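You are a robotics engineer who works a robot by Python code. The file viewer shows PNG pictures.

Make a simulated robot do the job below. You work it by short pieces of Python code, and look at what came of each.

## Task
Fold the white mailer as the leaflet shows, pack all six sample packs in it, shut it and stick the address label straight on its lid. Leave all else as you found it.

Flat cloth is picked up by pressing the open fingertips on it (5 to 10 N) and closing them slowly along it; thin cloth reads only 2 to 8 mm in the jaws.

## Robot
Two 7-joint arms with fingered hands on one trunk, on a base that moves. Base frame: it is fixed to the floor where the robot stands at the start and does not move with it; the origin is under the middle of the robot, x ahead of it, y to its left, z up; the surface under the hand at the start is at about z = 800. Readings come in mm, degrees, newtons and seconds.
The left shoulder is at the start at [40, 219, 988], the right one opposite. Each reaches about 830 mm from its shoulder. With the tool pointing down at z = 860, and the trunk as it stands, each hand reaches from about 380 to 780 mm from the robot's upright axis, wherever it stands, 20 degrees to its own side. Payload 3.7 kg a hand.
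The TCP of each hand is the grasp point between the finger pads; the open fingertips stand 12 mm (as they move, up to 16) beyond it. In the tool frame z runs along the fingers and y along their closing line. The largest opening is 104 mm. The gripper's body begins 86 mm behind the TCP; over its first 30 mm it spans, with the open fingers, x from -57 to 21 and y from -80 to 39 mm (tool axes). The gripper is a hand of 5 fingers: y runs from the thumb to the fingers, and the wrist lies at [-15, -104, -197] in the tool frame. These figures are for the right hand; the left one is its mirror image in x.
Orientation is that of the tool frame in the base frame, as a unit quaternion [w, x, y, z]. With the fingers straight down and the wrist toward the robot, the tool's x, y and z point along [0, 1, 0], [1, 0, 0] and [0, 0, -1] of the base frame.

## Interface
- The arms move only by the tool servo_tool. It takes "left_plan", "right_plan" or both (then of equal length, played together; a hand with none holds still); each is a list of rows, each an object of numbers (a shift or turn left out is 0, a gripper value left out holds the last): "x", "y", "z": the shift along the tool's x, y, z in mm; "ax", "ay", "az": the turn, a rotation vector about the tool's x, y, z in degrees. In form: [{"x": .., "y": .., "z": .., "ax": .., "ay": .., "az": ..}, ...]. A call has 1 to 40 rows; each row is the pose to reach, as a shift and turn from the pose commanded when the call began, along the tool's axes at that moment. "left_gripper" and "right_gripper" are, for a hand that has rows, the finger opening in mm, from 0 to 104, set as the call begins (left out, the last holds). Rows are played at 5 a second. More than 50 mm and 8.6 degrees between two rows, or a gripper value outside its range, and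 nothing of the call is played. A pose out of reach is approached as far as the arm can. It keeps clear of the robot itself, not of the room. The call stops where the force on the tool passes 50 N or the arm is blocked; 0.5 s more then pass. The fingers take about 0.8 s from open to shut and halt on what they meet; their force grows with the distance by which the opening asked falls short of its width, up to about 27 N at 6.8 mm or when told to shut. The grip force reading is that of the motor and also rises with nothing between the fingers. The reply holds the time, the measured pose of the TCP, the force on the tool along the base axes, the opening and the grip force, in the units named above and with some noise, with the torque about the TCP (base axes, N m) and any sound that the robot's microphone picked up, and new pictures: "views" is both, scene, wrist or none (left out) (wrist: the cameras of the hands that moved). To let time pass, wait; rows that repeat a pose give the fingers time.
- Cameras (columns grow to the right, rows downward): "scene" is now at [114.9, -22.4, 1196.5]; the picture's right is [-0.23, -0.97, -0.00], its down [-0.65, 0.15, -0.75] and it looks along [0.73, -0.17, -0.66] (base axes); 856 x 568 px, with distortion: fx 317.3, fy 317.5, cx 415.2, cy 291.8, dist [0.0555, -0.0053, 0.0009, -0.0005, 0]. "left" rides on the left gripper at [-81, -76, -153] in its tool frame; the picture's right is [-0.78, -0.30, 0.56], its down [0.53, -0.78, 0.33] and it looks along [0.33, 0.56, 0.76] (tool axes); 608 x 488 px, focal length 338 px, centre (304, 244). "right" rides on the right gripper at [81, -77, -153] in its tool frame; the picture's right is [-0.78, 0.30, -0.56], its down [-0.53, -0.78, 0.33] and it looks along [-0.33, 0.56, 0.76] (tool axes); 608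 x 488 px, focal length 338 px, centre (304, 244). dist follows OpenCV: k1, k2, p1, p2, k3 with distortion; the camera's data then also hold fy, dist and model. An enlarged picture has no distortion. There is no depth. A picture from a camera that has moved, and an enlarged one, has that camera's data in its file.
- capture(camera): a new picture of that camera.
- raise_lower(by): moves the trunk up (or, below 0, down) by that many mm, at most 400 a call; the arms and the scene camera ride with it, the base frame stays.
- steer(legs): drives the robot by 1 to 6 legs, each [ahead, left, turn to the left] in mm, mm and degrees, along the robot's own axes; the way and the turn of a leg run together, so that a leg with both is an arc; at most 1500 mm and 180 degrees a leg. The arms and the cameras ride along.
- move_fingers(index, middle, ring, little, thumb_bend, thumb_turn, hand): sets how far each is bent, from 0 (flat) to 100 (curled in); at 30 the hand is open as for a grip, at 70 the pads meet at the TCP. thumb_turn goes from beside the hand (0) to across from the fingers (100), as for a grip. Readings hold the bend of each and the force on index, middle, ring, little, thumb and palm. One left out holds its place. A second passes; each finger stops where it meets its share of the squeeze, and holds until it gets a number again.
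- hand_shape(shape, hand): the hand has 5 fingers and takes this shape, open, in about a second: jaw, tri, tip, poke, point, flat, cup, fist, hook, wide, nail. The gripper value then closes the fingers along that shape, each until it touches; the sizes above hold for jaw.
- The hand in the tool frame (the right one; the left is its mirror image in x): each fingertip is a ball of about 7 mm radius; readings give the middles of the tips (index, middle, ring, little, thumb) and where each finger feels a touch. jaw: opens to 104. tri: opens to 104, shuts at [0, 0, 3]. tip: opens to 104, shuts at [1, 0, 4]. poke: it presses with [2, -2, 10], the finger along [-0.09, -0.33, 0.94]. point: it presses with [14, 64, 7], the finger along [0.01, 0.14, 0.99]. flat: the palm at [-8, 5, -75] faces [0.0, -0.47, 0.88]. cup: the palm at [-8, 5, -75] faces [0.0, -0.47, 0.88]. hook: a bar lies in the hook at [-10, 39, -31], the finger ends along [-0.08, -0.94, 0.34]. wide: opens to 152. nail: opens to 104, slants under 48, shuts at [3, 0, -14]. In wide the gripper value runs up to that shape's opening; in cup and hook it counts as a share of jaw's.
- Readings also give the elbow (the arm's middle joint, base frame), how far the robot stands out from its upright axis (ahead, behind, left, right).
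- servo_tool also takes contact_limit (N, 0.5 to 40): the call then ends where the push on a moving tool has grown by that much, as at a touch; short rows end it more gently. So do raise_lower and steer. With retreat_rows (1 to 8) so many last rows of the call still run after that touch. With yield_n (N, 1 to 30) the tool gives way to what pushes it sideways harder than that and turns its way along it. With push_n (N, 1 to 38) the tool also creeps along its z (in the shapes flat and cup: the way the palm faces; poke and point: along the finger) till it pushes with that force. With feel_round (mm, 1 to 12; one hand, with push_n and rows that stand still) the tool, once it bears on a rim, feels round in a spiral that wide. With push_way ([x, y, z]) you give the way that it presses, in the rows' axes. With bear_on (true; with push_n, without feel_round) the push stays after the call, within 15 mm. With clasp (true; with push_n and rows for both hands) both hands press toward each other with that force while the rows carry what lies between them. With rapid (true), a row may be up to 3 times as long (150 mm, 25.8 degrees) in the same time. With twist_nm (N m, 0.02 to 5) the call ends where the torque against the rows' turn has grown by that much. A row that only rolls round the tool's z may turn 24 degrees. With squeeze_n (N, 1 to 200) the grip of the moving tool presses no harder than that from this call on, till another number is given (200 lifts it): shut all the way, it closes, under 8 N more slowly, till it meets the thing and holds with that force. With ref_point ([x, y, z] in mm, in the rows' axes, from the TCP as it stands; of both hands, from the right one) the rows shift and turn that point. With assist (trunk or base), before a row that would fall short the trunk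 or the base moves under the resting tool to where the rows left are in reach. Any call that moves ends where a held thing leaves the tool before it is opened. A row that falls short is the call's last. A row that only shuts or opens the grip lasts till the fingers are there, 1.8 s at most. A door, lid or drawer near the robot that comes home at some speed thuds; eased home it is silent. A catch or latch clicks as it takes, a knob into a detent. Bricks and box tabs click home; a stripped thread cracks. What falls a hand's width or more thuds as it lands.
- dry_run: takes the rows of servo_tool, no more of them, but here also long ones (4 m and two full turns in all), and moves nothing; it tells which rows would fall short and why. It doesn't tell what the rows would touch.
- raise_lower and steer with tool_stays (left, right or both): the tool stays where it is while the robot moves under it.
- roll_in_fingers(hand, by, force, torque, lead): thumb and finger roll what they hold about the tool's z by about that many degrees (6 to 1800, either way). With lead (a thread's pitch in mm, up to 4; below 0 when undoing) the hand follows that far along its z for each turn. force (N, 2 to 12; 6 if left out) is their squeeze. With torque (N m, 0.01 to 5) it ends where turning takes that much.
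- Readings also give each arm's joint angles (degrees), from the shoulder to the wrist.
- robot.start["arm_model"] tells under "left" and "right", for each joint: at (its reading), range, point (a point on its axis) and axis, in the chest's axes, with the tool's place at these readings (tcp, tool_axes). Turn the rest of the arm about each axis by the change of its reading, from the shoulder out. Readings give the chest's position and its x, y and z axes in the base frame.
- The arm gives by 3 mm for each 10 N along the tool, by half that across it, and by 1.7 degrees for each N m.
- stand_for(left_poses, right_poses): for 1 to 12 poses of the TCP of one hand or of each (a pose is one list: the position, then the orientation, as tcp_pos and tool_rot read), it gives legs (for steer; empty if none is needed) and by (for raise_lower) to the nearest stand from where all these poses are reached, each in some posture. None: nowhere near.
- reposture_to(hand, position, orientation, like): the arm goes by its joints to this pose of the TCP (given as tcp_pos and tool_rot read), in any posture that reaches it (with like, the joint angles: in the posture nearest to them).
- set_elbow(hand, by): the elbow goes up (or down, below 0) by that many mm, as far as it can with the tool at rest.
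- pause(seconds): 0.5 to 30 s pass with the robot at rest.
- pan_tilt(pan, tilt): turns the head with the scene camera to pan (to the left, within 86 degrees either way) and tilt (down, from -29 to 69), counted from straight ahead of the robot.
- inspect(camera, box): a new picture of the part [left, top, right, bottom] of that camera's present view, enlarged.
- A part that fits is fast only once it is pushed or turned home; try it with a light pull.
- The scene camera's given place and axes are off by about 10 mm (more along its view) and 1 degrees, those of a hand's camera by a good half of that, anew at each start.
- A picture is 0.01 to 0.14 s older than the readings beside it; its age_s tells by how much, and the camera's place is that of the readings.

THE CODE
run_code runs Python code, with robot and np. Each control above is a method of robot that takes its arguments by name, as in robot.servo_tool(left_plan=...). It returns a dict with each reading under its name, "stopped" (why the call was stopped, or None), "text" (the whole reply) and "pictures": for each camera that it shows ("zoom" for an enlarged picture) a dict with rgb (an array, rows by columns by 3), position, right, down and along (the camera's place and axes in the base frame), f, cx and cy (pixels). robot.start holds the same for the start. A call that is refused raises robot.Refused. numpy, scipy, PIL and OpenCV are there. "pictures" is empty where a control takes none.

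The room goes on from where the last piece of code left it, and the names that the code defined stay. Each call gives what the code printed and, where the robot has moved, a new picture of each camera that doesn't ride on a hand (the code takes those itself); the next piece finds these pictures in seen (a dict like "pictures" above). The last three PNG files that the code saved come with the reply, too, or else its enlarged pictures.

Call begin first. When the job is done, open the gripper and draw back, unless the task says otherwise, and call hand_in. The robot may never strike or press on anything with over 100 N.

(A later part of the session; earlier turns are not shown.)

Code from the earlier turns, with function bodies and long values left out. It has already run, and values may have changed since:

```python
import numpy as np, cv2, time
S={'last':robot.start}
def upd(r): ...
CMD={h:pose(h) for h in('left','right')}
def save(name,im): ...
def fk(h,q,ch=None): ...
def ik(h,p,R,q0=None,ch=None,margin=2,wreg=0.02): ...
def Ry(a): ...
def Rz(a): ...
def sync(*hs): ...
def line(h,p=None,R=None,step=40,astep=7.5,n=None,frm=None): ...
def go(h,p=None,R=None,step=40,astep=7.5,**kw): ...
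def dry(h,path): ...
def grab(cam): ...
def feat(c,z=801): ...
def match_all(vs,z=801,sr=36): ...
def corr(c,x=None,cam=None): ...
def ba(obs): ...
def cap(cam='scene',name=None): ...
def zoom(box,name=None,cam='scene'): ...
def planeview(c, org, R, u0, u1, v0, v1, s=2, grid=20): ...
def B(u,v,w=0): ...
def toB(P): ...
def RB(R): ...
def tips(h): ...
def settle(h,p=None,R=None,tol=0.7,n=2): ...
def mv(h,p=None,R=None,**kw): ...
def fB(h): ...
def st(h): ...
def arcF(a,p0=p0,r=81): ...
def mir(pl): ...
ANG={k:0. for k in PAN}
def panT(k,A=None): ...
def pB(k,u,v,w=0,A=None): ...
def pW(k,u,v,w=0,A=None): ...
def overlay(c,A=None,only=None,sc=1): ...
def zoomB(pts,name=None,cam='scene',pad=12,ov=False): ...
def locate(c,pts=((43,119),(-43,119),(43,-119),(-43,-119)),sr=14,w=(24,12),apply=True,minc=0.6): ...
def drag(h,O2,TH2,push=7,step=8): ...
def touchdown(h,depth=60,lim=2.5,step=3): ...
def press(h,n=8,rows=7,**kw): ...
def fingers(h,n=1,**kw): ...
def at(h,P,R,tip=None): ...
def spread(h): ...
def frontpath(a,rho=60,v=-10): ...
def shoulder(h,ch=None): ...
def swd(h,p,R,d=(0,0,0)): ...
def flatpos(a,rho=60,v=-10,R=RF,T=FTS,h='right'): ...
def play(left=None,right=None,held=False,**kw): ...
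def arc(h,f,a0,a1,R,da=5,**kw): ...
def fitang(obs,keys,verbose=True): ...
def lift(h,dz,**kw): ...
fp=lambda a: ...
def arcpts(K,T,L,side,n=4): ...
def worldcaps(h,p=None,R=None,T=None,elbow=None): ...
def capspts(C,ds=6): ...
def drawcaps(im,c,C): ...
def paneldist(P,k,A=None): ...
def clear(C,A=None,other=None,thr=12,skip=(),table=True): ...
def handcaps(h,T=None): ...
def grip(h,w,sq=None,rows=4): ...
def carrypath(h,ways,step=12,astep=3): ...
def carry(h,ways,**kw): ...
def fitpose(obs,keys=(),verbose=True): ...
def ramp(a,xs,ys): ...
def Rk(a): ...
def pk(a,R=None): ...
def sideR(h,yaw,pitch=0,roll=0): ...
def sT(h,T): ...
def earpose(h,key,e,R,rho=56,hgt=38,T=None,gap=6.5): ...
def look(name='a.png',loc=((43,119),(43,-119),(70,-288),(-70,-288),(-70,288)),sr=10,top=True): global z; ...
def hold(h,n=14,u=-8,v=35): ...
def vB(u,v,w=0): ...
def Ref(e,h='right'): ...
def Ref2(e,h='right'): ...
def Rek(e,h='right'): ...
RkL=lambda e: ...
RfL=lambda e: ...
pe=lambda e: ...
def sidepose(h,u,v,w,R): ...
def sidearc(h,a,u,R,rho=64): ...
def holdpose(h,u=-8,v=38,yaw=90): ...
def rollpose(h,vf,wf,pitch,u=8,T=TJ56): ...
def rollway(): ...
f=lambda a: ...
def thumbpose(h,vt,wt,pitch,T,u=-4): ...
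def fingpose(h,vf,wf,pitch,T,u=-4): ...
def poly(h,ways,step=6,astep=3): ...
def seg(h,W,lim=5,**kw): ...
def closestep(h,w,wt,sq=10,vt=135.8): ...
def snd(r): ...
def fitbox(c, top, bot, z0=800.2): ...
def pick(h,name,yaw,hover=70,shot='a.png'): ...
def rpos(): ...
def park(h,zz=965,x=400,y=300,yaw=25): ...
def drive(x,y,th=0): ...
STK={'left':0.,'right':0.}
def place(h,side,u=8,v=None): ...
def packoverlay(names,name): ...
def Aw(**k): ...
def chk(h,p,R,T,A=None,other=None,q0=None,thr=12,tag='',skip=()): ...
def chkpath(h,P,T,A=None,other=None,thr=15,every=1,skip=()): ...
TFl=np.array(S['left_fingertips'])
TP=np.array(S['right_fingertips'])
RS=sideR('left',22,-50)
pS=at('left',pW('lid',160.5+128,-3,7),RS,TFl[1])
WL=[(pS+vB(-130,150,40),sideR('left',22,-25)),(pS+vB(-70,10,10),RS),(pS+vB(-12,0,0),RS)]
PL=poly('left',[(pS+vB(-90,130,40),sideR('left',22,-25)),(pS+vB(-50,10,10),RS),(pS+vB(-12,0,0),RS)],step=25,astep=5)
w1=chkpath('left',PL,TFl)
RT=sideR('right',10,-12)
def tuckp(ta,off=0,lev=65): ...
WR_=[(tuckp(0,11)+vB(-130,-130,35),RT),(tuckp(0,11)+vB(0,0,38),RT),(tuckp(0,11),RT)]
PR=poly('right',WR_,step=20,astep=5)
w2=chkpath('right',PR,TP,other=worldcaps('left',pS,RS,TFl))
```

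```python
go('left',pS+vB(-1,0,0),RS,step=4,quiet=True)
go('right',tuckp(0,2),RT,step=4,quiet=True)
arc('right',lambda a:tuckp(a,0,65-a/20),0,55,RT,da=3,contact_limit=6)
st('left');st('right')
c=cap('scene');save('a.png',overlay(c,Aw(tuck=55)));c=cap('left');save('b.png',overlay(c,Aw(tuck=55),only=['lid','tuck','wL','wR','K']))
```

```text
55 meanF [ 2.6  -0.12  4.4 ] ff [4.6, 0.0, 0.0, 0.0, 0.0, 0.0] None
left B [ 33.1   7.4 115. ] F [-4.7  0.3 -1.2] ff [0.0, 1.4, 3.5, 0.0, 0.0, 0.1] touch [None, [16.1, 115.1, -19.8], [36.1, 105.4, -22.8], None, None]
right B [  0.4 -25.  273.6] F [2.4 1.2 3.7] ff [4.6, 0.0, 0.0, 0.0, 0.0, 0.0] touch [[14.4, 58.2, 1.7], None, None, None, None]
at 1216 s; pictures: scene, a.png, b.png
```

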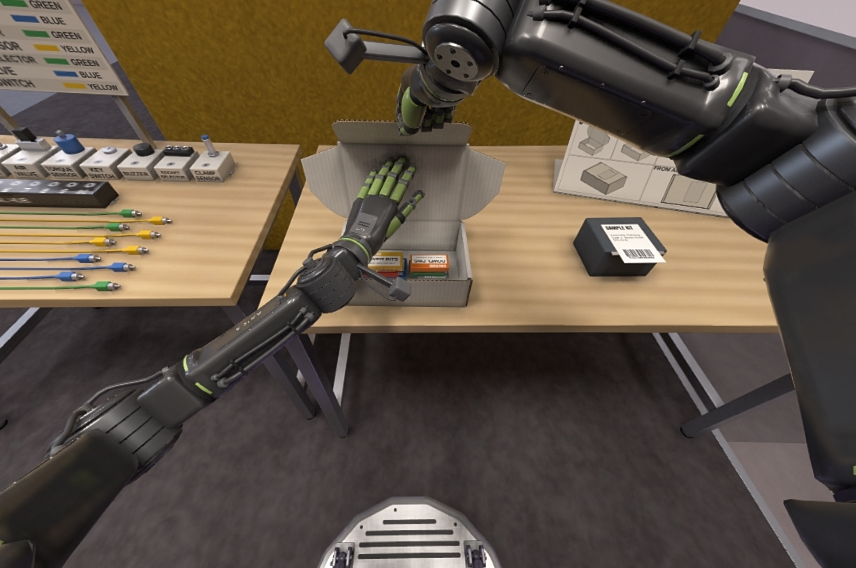

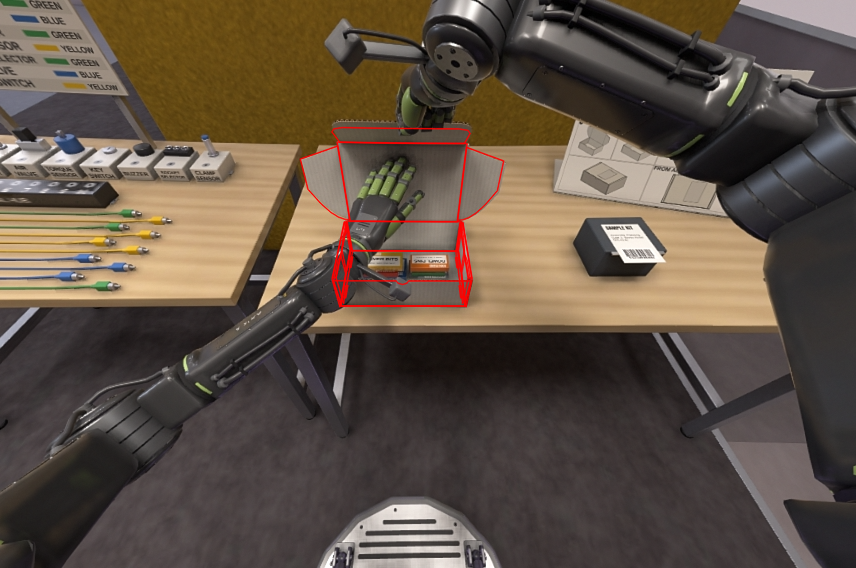

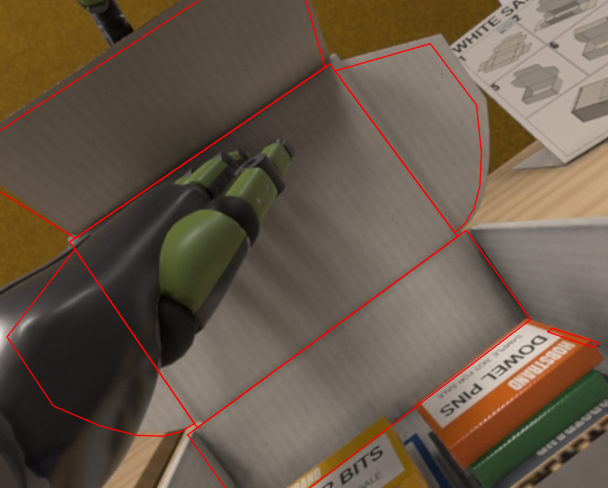

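```python
arc('right',lambda a:tuckp(a,0,65-a/20),55,82,RT,da=3,contact_limit=6)
st('left')
arc('right',lambda a:tuckp(a,0,65-a/20),82,100,RT,da=3,contact_limit=6)
st('left');st('right')
c=cap('scene');save('a.png',overlay(c,Aw(tuck=100)));c=cap('right');save('b.png',overlay(c,Aw(tuck=100),only=['lid','tuck','wL','wR','K']))
```

```text
82 meanF [ 0.97 -0.09  3.98] ff [3.8, 0.0, 0.1, 0.1, 0.1, 0.0] None
left B [ 32.8   6.9 115.8] F [-3.1 -0.4  0.8] ff [0.0, 2.7, 0.1, 0.0, 0.0, 0.0] touch [None, [15.2, 114.0, -18.1], None, None, None]
100 meanF [0.86 0.12 3.88] ff [3.6, 0.1, 0.0, 0.0, 0.0, 0.0] None
left B [ 33.1   7.3 115.4] F [-2.  -0.9  1.2] ff [0.1, 1.9, 0.1, 0.0, 0.0, 0.0] touch [None, [14.8, 113.7, -18.2], None, None, None]
right B [-18.8 -24.6 231.2] F [ 1.7 -0.4  3. ] ff [3.6, 0.1, 0.0, 0.0, 0.0, 0.0] touch [[13.7, 62.4, 4.4], None, None, None, None]
at 1221 s; pictures: scene, a.png, b.png
```

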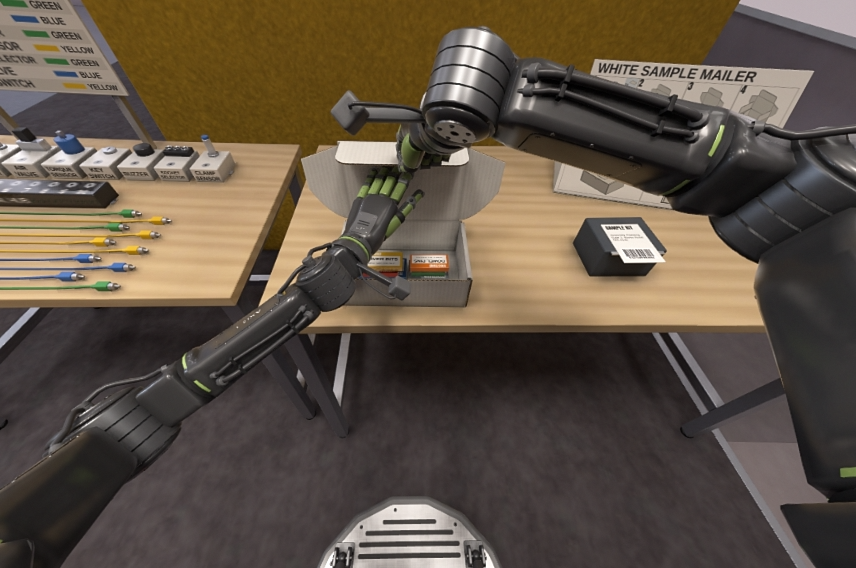

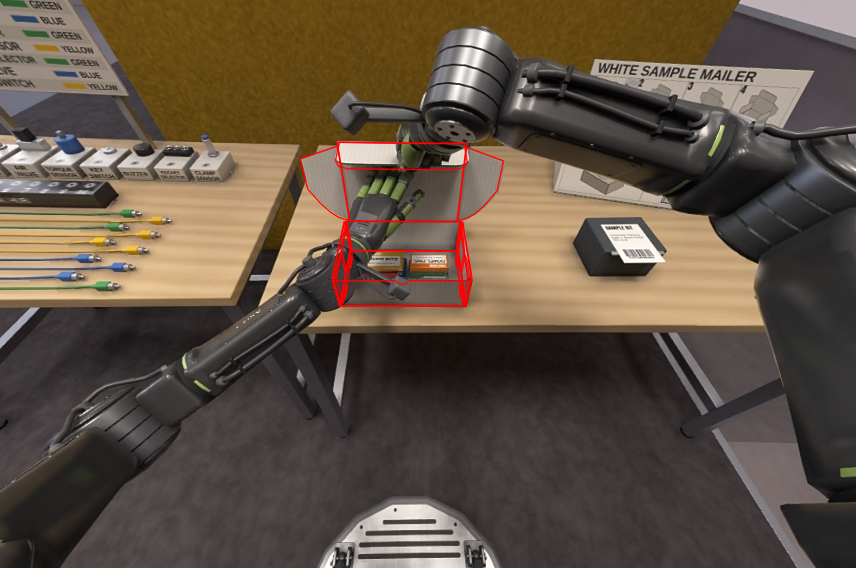

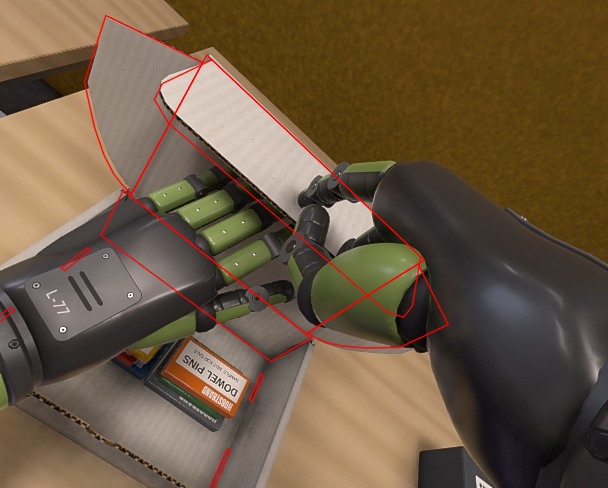

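```python
for a0,a1 in [(100,88),(88,76),(76,64),(64,50)]:
    arc('right',lambda a:tuckp(a,0,65-a/20),a0,a1,RT,da=3)
lift('right',45,step=15)
go('left',pS+vB(-60,15,0),RS,step=15,quiet=True);go('left',pS+vB(-100,130,40),sideR('left',22,-25),step=25,astep=5,quiet=True)
park('left');park('right',zz=1050)
c=cap('scene');z=zoom([290,90,520,320],'a.png');save('b.png',overlay(z,Aw(tuck=65)))
```

```text
88 meanF [1.03 0.1  1.86] ff [1.9, 0.0, 0.0, 0.0, 0.1, 0.0] None
76 meanF [ 0.28 -0.71  0.95] ff [0.8, 0.0, 0.0, 0.0, 0.0, 0.0] None
64 meanF [-0.14  0.18  0.1 ] ff [0.1, 0.0, 0.1, 0.0, 0.1, 0.0] None
50 meanF [ 0.35 -0.02 -0.15] ff [0.1, 0.0, 0.1, 0.0, 0.0, 0.1] None
left at B [-176.23  284.03  163.  ] q [53.4, 84.1, -41.5, 127.9, 83.0, -66.4, 18.9] elbow [-9.6, 896.6, 1104.5] F [-0.2, -0.1, 0.2] None
right at B [-176.95 -314.79  248.4 ] q [89.9, 81.7, -62.4, 122.1, 94.3, -77.7, 17.6] elbow [-13.4, -167.6, 1127.2] F [0.3, -0.5, 0.3] None
at 1240 s; pictures: scene, a.png, b.png
```

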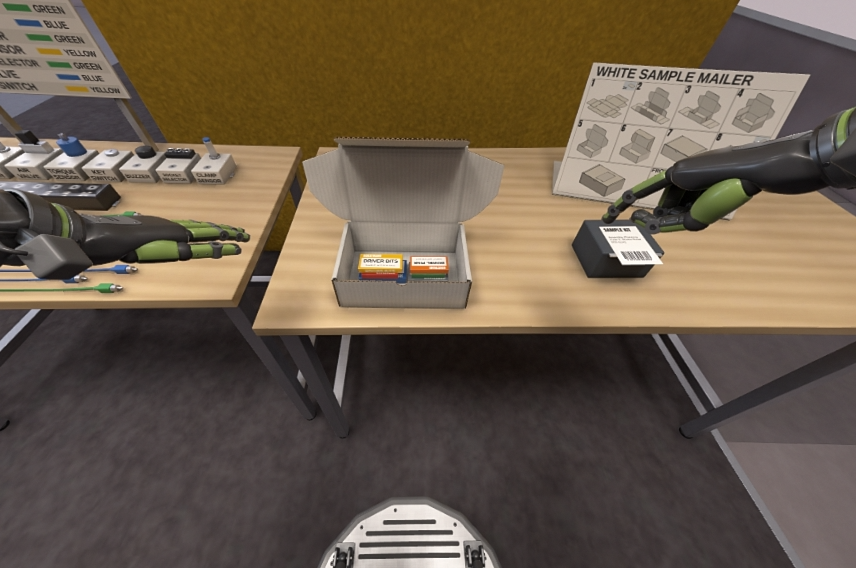

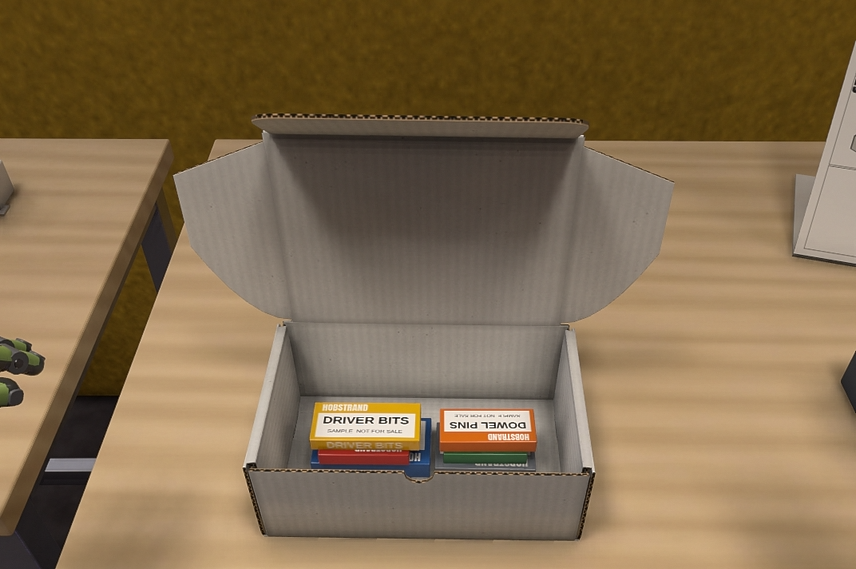

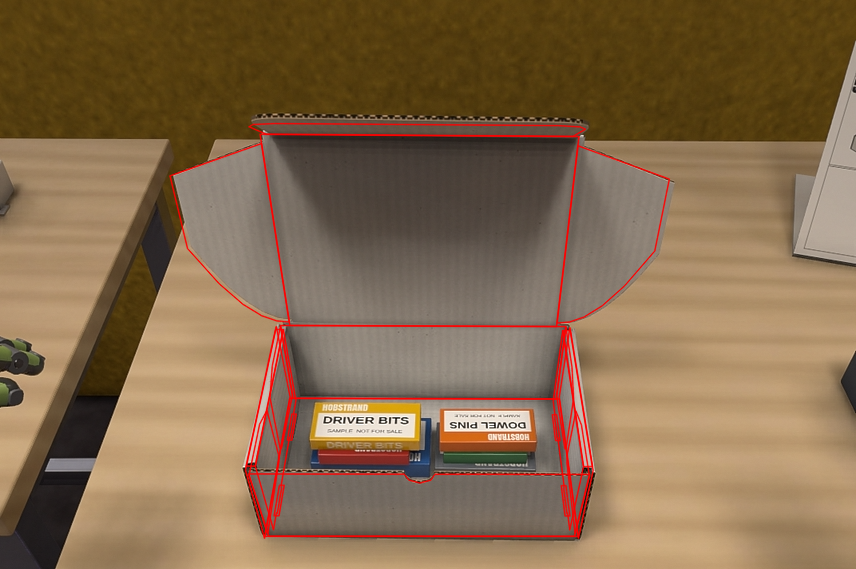

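```python
ANG['tuck']=61
fitpose([(z,'base',(-80.5,122.5),(264,535)),(z,'base',(-80.5,-122.5),(580,539)),(z,'wL',(289,186),(175,175)),(z,'wR',(289,-186),(673,183)),(z,'lid',(319.5,114.5),(264,134)),(z,'lid',(319.5,-114.5),(583,138)),(z,'lid',(160.5,114.5),(290,323)),(z,'lid',(160.5,-114.5),(560,325)),(z,'tuck',(396,0),(421,120))],keys=('lid','tuck'))
TTRI=np.array([[9,7,4],[-9,7,4],[-25,-4.5,-65.5],[-36.6,-4.3,-70.9],[0,-8,3.]])
def wingp(h,th,R,s=77,d=60,off=0,lid=None):
    k='wR' if h=='right' else 'wL';sg=-1 if h=='right' else 1
    A=Aw(**{k:th})
    if lid is not None: A['lid']=lid
    return at(h,pW(k,160.5+s,sg*(114.5+d),-9.3-off,A),R,sT(h,TP)[0]),A
for yaw,pit in [(30,0),(45,0),(45,-10),(60,-10),(30,-15)]:
    R=sideR('left',yaw,pit);p=B(8,-52,STK['right']+11)
    q,CL_=chk('left',p,R,sT('left',TTRI),Aw(lid=14,wR=100),thr=25,tag=(yaw,pit),skip=('base',))
for yaw,pit,roll in [(0,0,90),(0,0,65),(10,0,65)]:
    R=sideR('right',yaw,pit,roll);q=None
    for th in [0,40,70,100]:
        p,A=wingp('right',th,R);q,_=chk('right',p,R,TP,A,CL_,q,thr=15,tag=(yaw,pit,roll,th))
```

```text
{'O': array([466.82, 366.23, 802.5 ]), 'TH': np.float64(-1.8396345860405523)} {'lid': np.float64(-1.2), 'tuck': np.float64(62.3)} res [ 5.1 -0.1 -4.9 -0.7 -1.2 -0.1  0.9 -1.6 -0.3 -0.1  0.2  0.2  2.8  1.5 -0.4  2.8 -1.5  0. ]
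(30, 0) left q [ 67.  11. -68.  76.  47. -67.  29.] err 0.0 0.0 swd 507 {('palm', 'lid'): 23.0, ('f2', 'lid'): 23.3, ('f3', 'lid'): 18.6, ('wrist', 'tuck'): 7.7, ('fore', 'tuck'): 17.7, ('palm', 'wR'): 22.2, ('f0', 'wR'): 23.3}
(45, 0) left q [ 68.  12. -68.  72.  59. -62.   8.] err 0.0 0.0 swd 519 {('palm', 'lid'): 15.6, ('f2', 'lid'): 22.3, ('f3', 'lid'): 13.1, ('wrist', 'tuck'): -11.2, ('flange', 'tuck'): 19.5, ('fore', 'tuck'): -1.2, ('palm', 'wR'): 18.6, ('f0', 'wR'): 18.6}
(45, -10) left q [ 62.  17. -65.  80.  53. -54.  11.] err 0.0 0.0 swd 493 {('f3', 'lid'): 20.4, ('wrist', 'tuck'): 18.6, ('f0', 'wR'): 24.7}
(60, -10) left q [ 63.  16. -63.  72.  72. -53. -16.] err 0.0 0.0 swd 517 {('palm', 'lid'): 17.7, ('f3', 'lid'): 15.9, ('wrist', 'tuck'): -5.6, ('fore', 'tuck'): 4.4, ('f0', 'wR'): 24.1}
(30, -15) left q [ 57.  16. -63.  88.  30. -58.  34.] err 0.0 0.0 swd 467 {}
(0, 0, 90, 0) right q [ 38.  37. -31.  70. 133. -41.   5.] err 0.0 0.0 swd 522 {('f0', 'wR'): 1.7, ('f0tip', 'wR'): -1.0}
(0, 0, 90, 40) right q [ 31.  42. -30.  83. 133. -35.   8.] err 0.0 0.0 swd 483 {('f0', 'wR'): 10.8, ('f0tip', 'wR'): 0.0}
(0, 0, 90, 70) right q [ 28.  44. -32.  91. 131. -29.  10.] err 0.0 0.0 swd 457 {('f0tip', 'wR'): 0.0}
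(0, 0, 90, 100) right q [ 29.  43. -37.  94. 129. -23.  13.] err 0.0 0.0 swd 445 {('f0tip', 'wR'): 0.0}
(0, 0, 65, 0) right q [ 56.  49. -55.  79. 116. -35.  22.] err 0.0 0.0 swd 496 {('f0', 'wR'): 0.3, ('f0tip', 'wR'): -1.8}
(0, 0, 65, 40) right q [ 53.  56. -57.  92. 112. -29.  30.] err 0.0 0.0 swd 455 {('f0', 'wR'): 9.4, ('f0tip', 'wR'): 0.0}
(0, 0, 65, 70) right q [ 55.  58. -62.  99. 105. -24.  40.] err 0.0 0.0 swd 428 {('f0tip', 'wR'): 0.0}
(0, 0, 65, 100) right q [ 57.  56. -65. 102.  92. -22.  53.] err 0.0 0.0 swd 415 {('f0tip', 'wR'): 0.0}
(10, 0, 65, 0) right q [ 57.  43. -49.  65. 123. -52.   7.] err 0.0 0.0 swd 536 {('f0', 'wR'): 2.3, ('f0tip', 'wR'): -0.0}
(10, 0, 65, 40) right q [ 53.  50. -50.  79. 122. -46.  12.] err 0.0 0.0 swd 495 {('f0', 'wR'): 11.5, ('f0tip', 'wR'): 0.0}
(10, 0, 65, 70) right q [ 51.  53. -52.  88. 120. -41.  18.] err 0.0 0.0 swd 468 {('f0tip', 'wR'): 0.0}
(10, 0, 65, 100) right q [ 53.  52. -55.  92. 115. -36.  24.] err 0.0 0.0 swd 454 {('f0tip', 'wR'): 0.0}
at 1240 s; pictures: none, as the robot has not moved
```

```python
def holdstack(h,side,n=14):
    v={'left':46,'right':-53}[side];R=sideR(h,30,-12);p=B(8,v,STK[side]+11)
    upd(robot.hand_shape(shape='tri',hand=h));sync(h);grip(h,0,sq=12)
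    T=np.array(S[h+'_fingertips'])
    P=poly(h,[(B(-30,v,150),R),(p+[0,0,14],R)],step=22,astep=5)
    w=chkpath(h,P,T,skip=('base',))
    if min([99]+list(w.values()))<6: return False
    play(**{h:P},quiet=True);settle(h);touchdown(h,22,2.5,2)
    press(h,n,push_way=[float(x) for x in R.T@[0,0,-1]]);return True
RW={h:sideR(h,8,0,68) for h in('left','right')}
ok=holdstack('left','right')
p,A=wingp('right',0,RW['right'],off=12)
PR=poly('right',[(p+vB(-90,-110,70),sideR('right',15,0,35)),(p+vB(0,-55,15),RW['right']),(p,RW['right'])],step=22,astep=5)
w=chkpath('right',PR,TP,other=worldcaps('left'))
if ok and min([99]+list(w.values()))>5:
    play(right=PR,quiet=True);settle('right');st('right');st('left');print(toB(tips('right'))[0],S['right_joint angles'])
    c=cap('right');save('a.png',overlay(c,only=['lid','tuck','wL','wR','K']))
```

```text
left width 0.0 ff [0.0, 0.1, 0.1, 0.1, 0.0, 0.0] F [-0.3, -0.4, 0.4]
left ikerr 0.0 q [ 62.  16. -66.  87.  35. -61.  35.] {}
  !! ["stopped in row 8 (left hand): the force on the tool changed by as much as was asked; the commanded pose now lies on the row's line, as far along as the tool got"]
left B [ 10.7 -52.2  50.5] F [ 0.1 -0.1  0.9] ff [0.0, 0.0, 0.0, 0.1, 0.1, 0.0] touch [None, [15.0, 114.0, -18.2], None, None, None]
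left B [ 10.7 -50.7  50.4] F [-4.8  2.4 13.7] ff [0.0, 0.0, 0.1, 0.0, 24.2, 0.1] touch [None, None, None, None, [-2.7, -2.9, 6.8]]
torque [0.03, 0.11, -0.03]
right ikerr 0.0 q [ 61.  44. -58.  63. 133. -47.   3.] {('f0tip', 'wR'): 11.9, ('f0', 'wR'): 11.8, ('thtip', 'wR'): 9.3}
right B [  50.2 -187.7  141.7] F [-0.4  0.3 -0.4] ff [0.0, 0.0, 0.0, 0.0, 0.0, 0.0] touch [[14.1, 59.3, 4.3], None, None, None, None]
left B [ 10.7 -50.9  49.9] F [-3.7  2.3 13.8] ff [0.0, 0.1, 0.0, 0.1, 25.5, 0.0] touch [None, None, None, None, [-2.0, -2.0, 6.2]]
[ 111.48 -173.9   153.69] [61.5, 44.7, -59.2, 64.1, 133.5, -46.9, 3.6]
at 1262 s; pictures: scene, a.png
```

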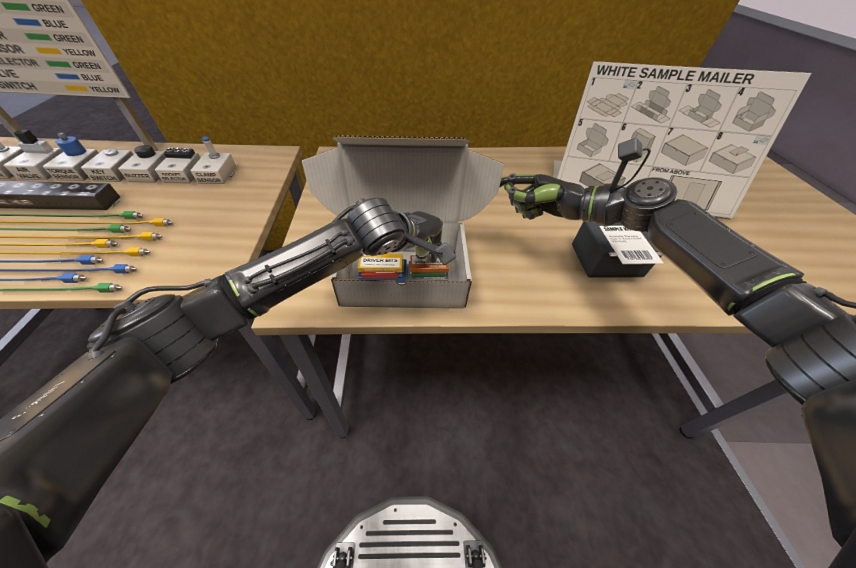

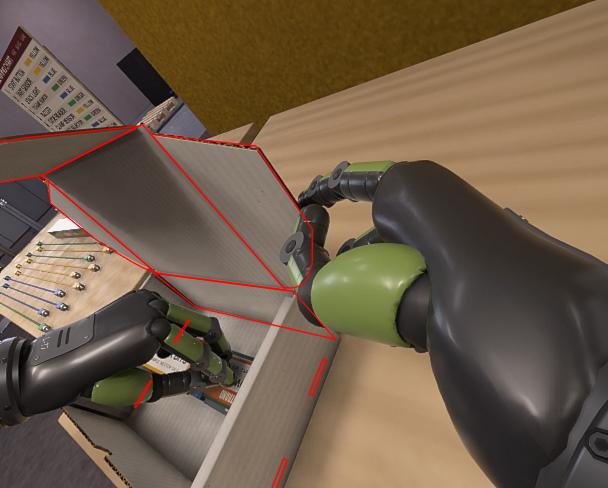

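```python
h='right';R=RW[h]
go(h,wingp(h,0,R,off=1)[0],R,step=4,quiet=True)
arc(h,lambda a:wingp(h,a,R)[0],0,25,R,da=3,contact_limit=6)
arc(h,lambda a:wingp(h,a,R)[0],25,50,R,da=3,contact_limit=6)
st('left');st('right')
c=cap('right');save('a.png',overlay(c,Aw(wR=50),only=['lid','tuck','wL','wR','K','oR']))
z=zoom([290,90,560,320]);save('b.png',overlay(z,Aw(wR=50),only=['lid','tuck','wL','wR','F']))
```

```text
25 meanF [ 2.   -0.93 -0.51] ff [1.6, 0.1, 0.1, 0.0, 0.0, 0.0] None
50 meanF [ 2.58 -2.04 -0.06] ff [2.9, 0.1, 0.1, 0.1, 0.0, 0.0] None
left B [ 10.9 -51.1  49.9] F [-2.7  2.4 13.8] ff [0.0, 0.1, 0.0, 0.0, 25.4, 0.2] touch [None, None, None, None, [-2.3, -2.2, 5.5]]
right B [  -8.7 -174.8  145.6] F [ 2.4 -2.1 -0.1] ff [2.9, 0.1, 0.1, 0.1, 0.0, 0.0] touch [[13.6, 58.4, 3.2], None, None, None, None]
at 1270 s; pictures: scene, a.png, b.png
```

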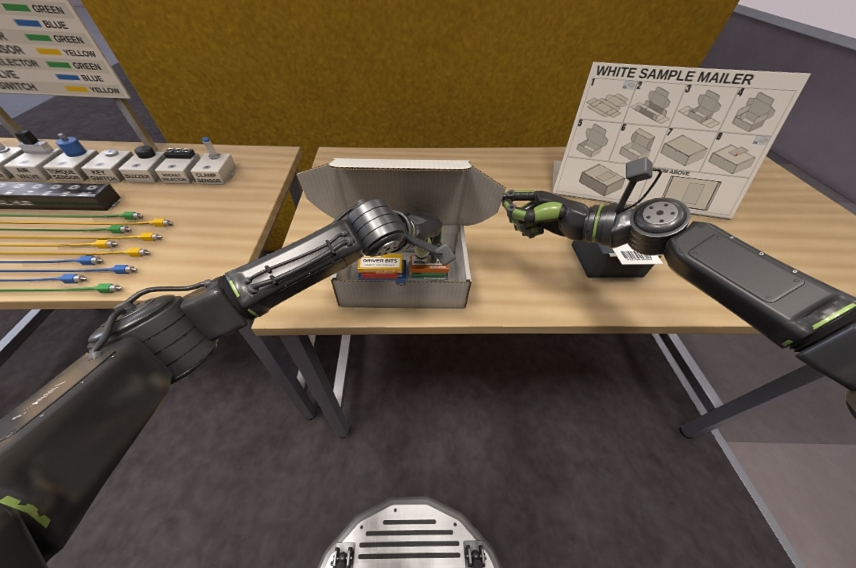

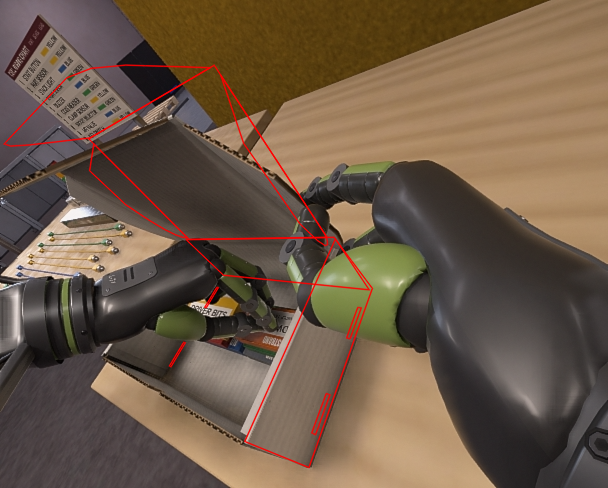

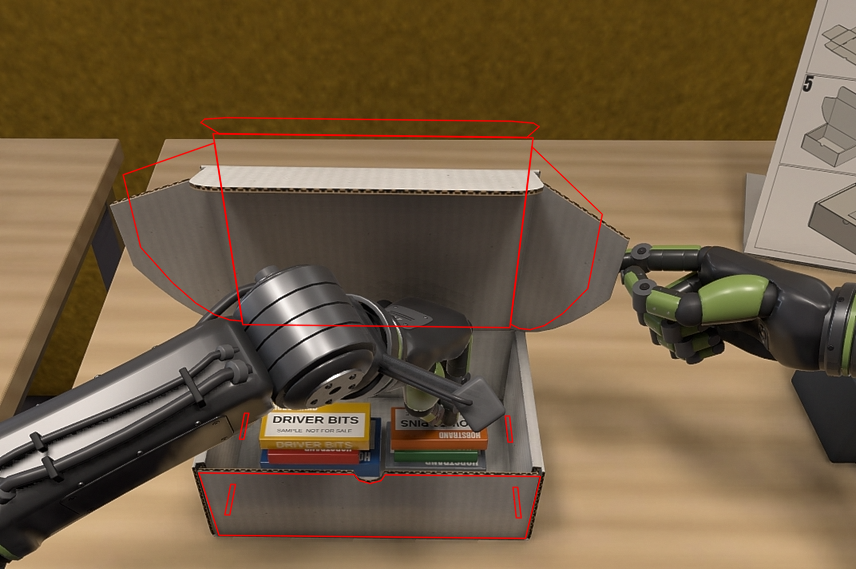

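```python
ANG0=dict(ANG)
fitang([(z,'wL',(289,186),(111,205)),(z,'wR',(289,-186),(629,238)),(z,'wR',(231,-186),(611,299)),(z,'lid',(319.5,114.5),(202,169)),(z,'lid',(319.5,-114.5),(541,174)),(z,'lid',(160.5,-114.5),(513,329)),(z,'lid',(160.5,114.5),(240,324)),(z,'tuck',(396,0),(365,191))],['K','lid','wR','tuck'])
print(clear(worldcaps('left'),thr=30,skip=('base',)),clear(worldcaps('right'),thr=15))
def inpanel(k,P,A=None):
    R,t=panT(k,A);return (toB(P)-t)@R
print(inpanel('wR',tips('right')[0])-[160.5,-114.5,0])
save('b.png',overlay(z,only=['lid','tuck','wL','wR','F']))
```

```text
{'K': np.float64(88.5), 'lid': np.float64(12.9), 'wR': np.float64(23.3), 'tuck': np.float64(58.9)} res [-0.2 -0.5  0.3  1.2 -1.3 -1.6  0.1  0.7 -2.  -0.2 -3.2  0.1  1.8  2.1  0.9 -0. ]
{('f1', 'lid'): 29.8, ('f2', 'lid'): 25.5, ('f3', 'lid'): 24.2} {('f0', 'wR'): 4.0, ('f0tip', 'wR'): -3.1, ('thtip', 'wR'): 6.0}
[ 82.6  -47.41  -6.17]
at 1270 s; pictures: b.png
```

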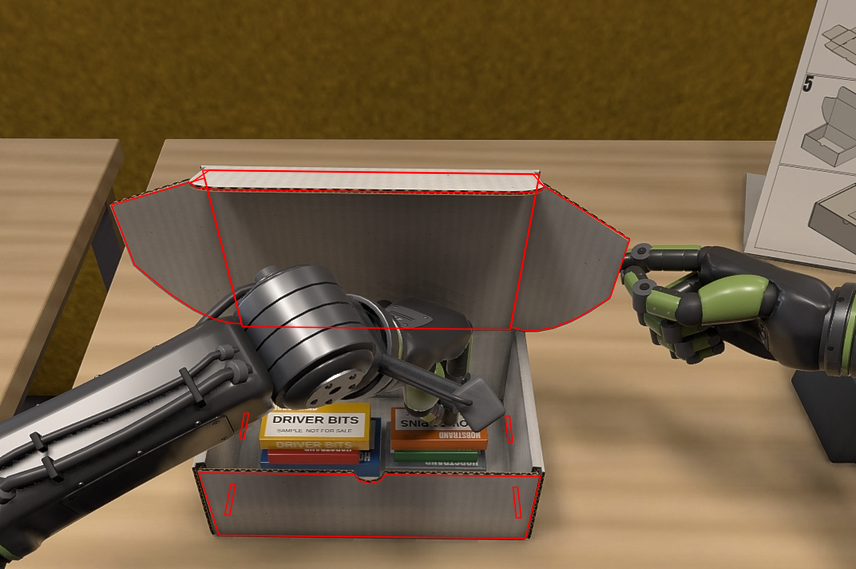

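```python
def wpath(h,a,d=59,s=75):
    lid=np.interp(a,[0,23,45,70,90,100],[-1,13,13,8,2,0]);return wingp(h,a,RW[h],s=s,d=d,lid=lid)[0]
go(h,wpath(h,25,d=55),R,step=3,quiet=True,contact_limit=5)
arc(h,lambda a:wpath(h,a,d=55+(a-25)/10),25,65,R,da=3,contact_limit=6)
st('left');st('right')
c=cap('right');save('a.png',overlay(c,Aw(wR=65,lid=9),only=['lid','tuck','wL','wR','K','oR']))
z=zoom([290,90,560,320]);save('b.png',overlay(z,Aw(wR=65,lid=9),only=['lid','tuck','wL','wR','F']))
```

```text
65 meanF [ 1.57 -1.42 -0.18] ff [2.1, 0.0, 0.1, 0.0, 0.0, 0.1] None
left B [ 10.3 -51.8  49.5] F [-3.2  3.  13.9] ff [0.0, 0.1, 0.0, 0.0, 24.9, 0.1] touch [None, None, None, None, [-1.5, -2.0, 6.0]]
right B [ -36.5 -161.8  134.3] F [ 2.  -1.7 -0.3] ff [2.1, 0.0, 0.1, 0.0, 0.0, 0.1] touch [[14.9, 59.6, 5.3], None, None, None, None]
at 1275 s; pictures: scene, a.png, b.png
```

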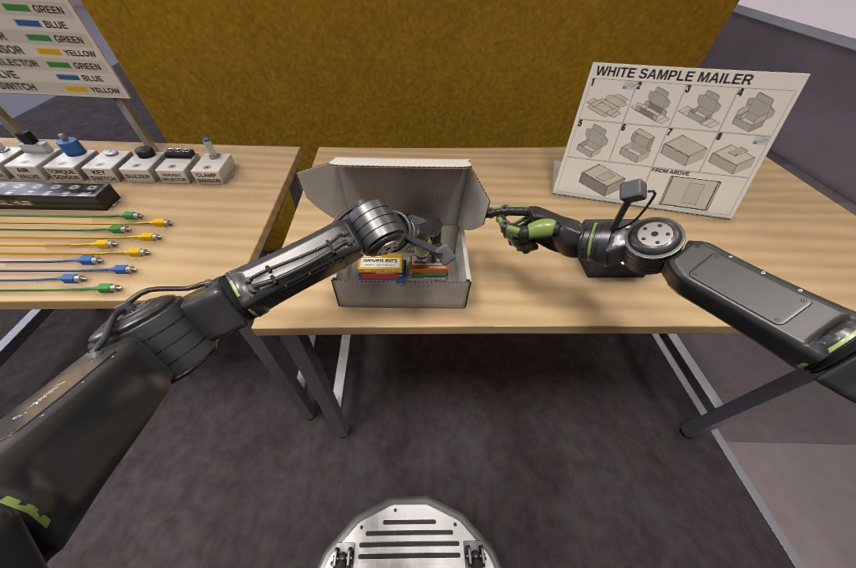

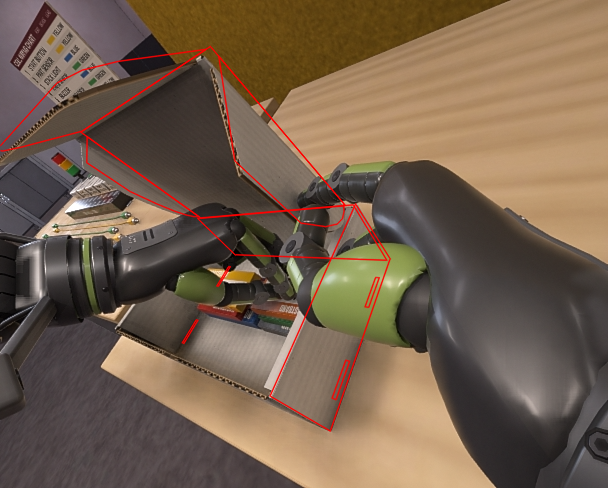

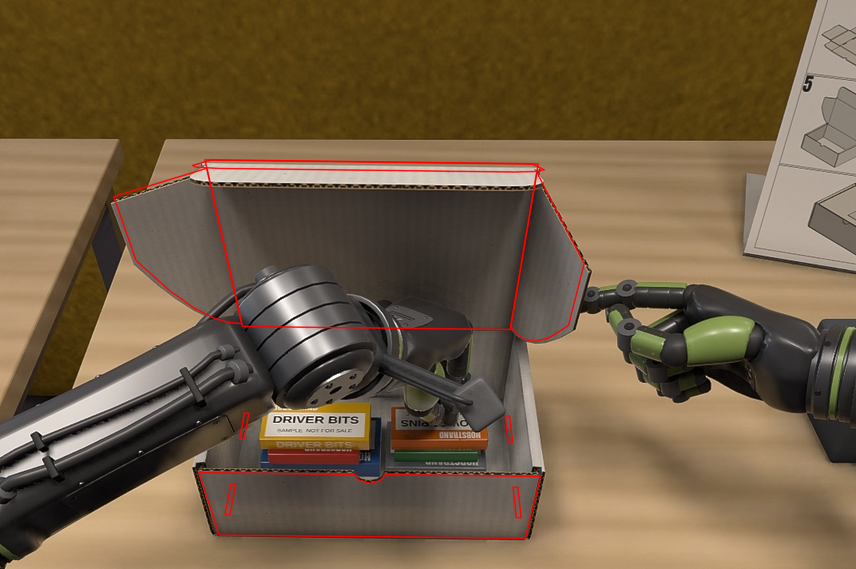

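```python
def wpath(h,a,d=59,s=75):
    lid=np.interp(a,[0,23,45,65,90,100],[-1,13,13,9,5,4]);return wingp(h,a,RW[h],s=s,d=d,lid=lid)[0]
arc(h,lambda a:wpath(h,a),65,94,R,da=3,contact_limit=6)
c=cap('right');save('a.png',overlay(c,Aw(wR=94,lid=5),only=['lid','tuck','wL','wR','K','oR']))
z=zoom([290,90,560,320]);save('b.png',overlay(z,Aw(wR=94,lid=5),only=['lid','tuck','wL','wR','F']))
```

```text
94 meanF [ 0.14 -2.16 -0.18] ff [1.5, 0.1, 0.1, 0.1, 0.2, 0.1] None
at 1278 s; pictures: scene, a.png, b.png
```

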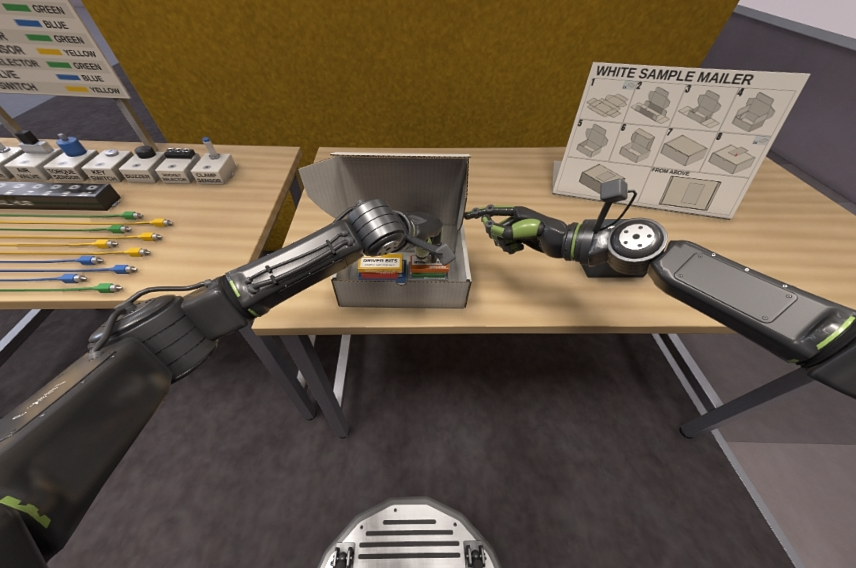

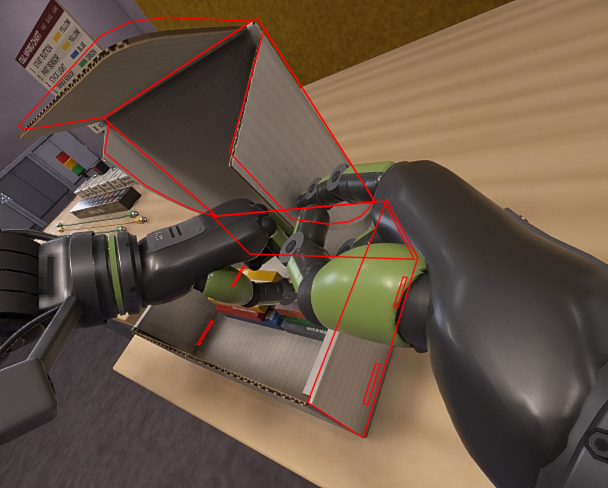

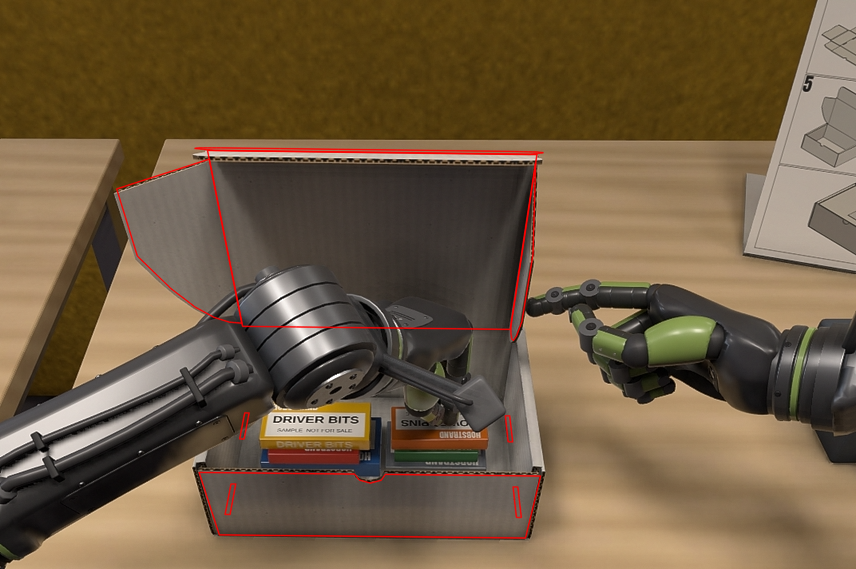

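```python
arc(h,lambda a:wingp(h,a,R,s=75,d=59,lid=4)[0],94,48,R,da=4)
go(h,CMD[h][0]+vB(-10,-50,10),R,step=12,quiet=True)
go(h,CMD[h][0]+vB(-70,-30,50),sideR('right',15,0,35),step=25,astep=5,quiet=True);park('right',zz=1000)
sync('left');go('left',CMD['left'][0]+[0,0,8],step=2,quiet=True);go('left',CMD['left'][0]+vB(-15,0,45),step=12,quiet=True);go('left',B(-80,30,150),step=20,quiet=True);park('left',zz=1000)
z=zoom([290,90,520,320],'a.png');save('b.png',overlay(z,Aw(wR=60,lid=3,K=86.5),only=['lid','tuck','wL','wR','F']))
```

```text
48 meanF [0.03 0.   0.21] ff [0.1, 0.0, 0.0, 0.0, 0.0, 0.0] None
right at B [-169.96 -316.25  196.5 ] q [76.9, 84.5, -59.4, 125.7, 88.3, -69.2, 18.1] elbow [-28.5, -170.5, 1119.1] F [0.4, 0.1, 0.4] None
left at B [-177.69  285.71  195.4 ] q [59.0, 82.5, -40.1, 125.7, 87.3, -72.2, 17.8] elbow [-3.5, 894.5, 1107.2] F [0.2, 0.7, 0.2] None
at 1296 s; pictures: scene, a.png, b.png
```

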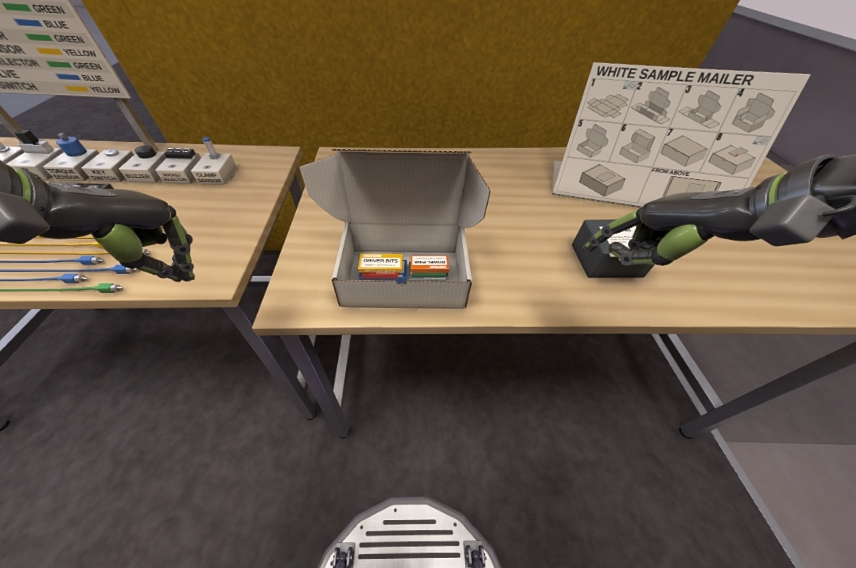

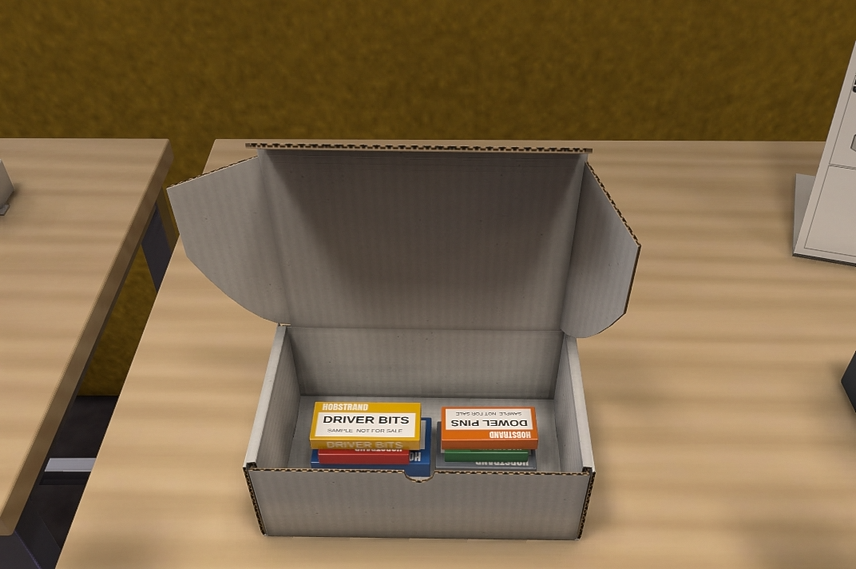

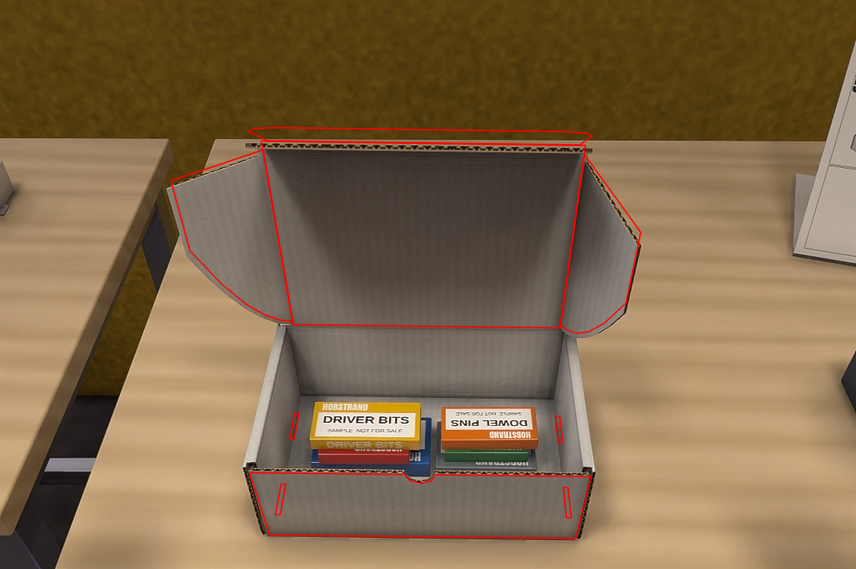

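```python
ANG.update(wR=60,lid=4,K=87.5,tuck=62)
fitpose([(z,'base',(-82.5,126.5),(264,535)),(z,'base',(-82.5,-126.5),(580,539)),(z,'F',(-162,122.5),(248,468)),(z,'F',(-162,-122.5),(590,473)),(z,'wL',(289,186),(168,189)),(z,'wR',(289,-186),(637,246)),(z,'wR',(231,-186),(625,313)),(z,'lid',(313,114.5),(260,156)),(z,'lid',(313,-114.5),(586,163)),(z,'lid',(160.5,114.5),(289,325)),(z,'lid',(160.5,-114.5),(562,329)),(z,'tuck',(396,0),(419,151))],keys=('K','lid','tuck','wR'))
save('b.png',overlay(z,only=['lid','tuck','wL','wR','F','sL','sR']))
upd(robot.hand_shape(shape='point',hand='left'));sync()
ok=holdstack('right','left',12)
h='left';R=RW[h]
p,A=wingp(h,0,R,off=12,s=75)
PL=poly(h,[(p+vB(-90,110,70),sideR(h,15,0,35)),(p+vB(0,55,15),R),(p,R)],step=22,astep=5)
w=chkpath(h,PL,sT(h,TP),other=worldcaps('right'))
if ok and min([99]+list(w.values()))>5:
    play(left=PL,quiet=True);settle(h);st('right');st('left');print(toB(tips(h))[0],S[h+'_joint angles'])
    c=cap(h);save('a.png',overlay(c,only=['lid','tuck','wL','wR','K']))
```

```text
{'O': array([469.2 , 366.27, 802.5 ]), 'TH': np.float64(-1.9654398423403974)} {'K': np.float64(90.1), 'lid': np.float64(2.7), 'tuck': np.float64(60.7), 'wR': np.float64(61.8)} res [-0.2 -1.1 -0.2 -1.1  1.3  1.5 -0.3  0.9 -0.6 -1.8  1.7  0.2 -1.7  0.4 -0.1  1.4 -0.4 -0.9  3.4  0.8 -1.9  0.5 -0.9  0. ]
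right width 0.0 ff [0.1, 0.0, 0.0, 0.1, 0.0, 0.0] F [-0.8, -0.1, -0.3]
right ikerr 0.0 q [ 71.  16. -78.  85.  38. -57.  46.] {}
  !! ["stopped in row 8 (right hand): the force on the tool changed by as much as was asked; the commanded pose now lies on the row's line, as far along as the tool got"]
right B [ 7.2 48.1 54.2] F [0.5 0.4 0.2] ff [0.1, 0.0, 0.0, 0.0, 0.1, 0.1] touch [[19.5, 65.7, 6.6], None, None, None, None]
right B [ 7.1 48.2 52.5] F [-2.6 -2.6 11. ] ff [0.0, 0.0, 0.1, 0.0, 22.1, 0.0] touch [None, None, None, None, [2.5, -3.4, 7.1]]
torque [-0.02, 0.08, 0.03]
left ikerr 0.0 q [ 52.  39. -36.  61. 116. -59.   7.] {('f0tip', 'wL'): 12.0, ('f0', 'wL'): 12.5, ('thtip', 'wL'): 8.7}
right B [ 7.3 48.5 52.3] F [-2.1 -2.8 12.1] ff [0.0, 0.0, 0.0, 0.0, 23.9, 0.0] touch [None, None, None, None, [1.8, -3.1, 6.9]]
left B [ 34.3 187.7 142.1] F [-0.   0.2 -0.2] ff [0.1, 0.1, 0.1, 0.1, 0.0, 0.1] touch [None, None, None, None, [-1.7, -1.7, 6.1]]
[ 95.81 174.15 155.34] [52.2, 39.5, -36.0, 61.6, 116.2, -59.1, 7.0]
at 1321 s; pictures: scene, b.png, a.png
```

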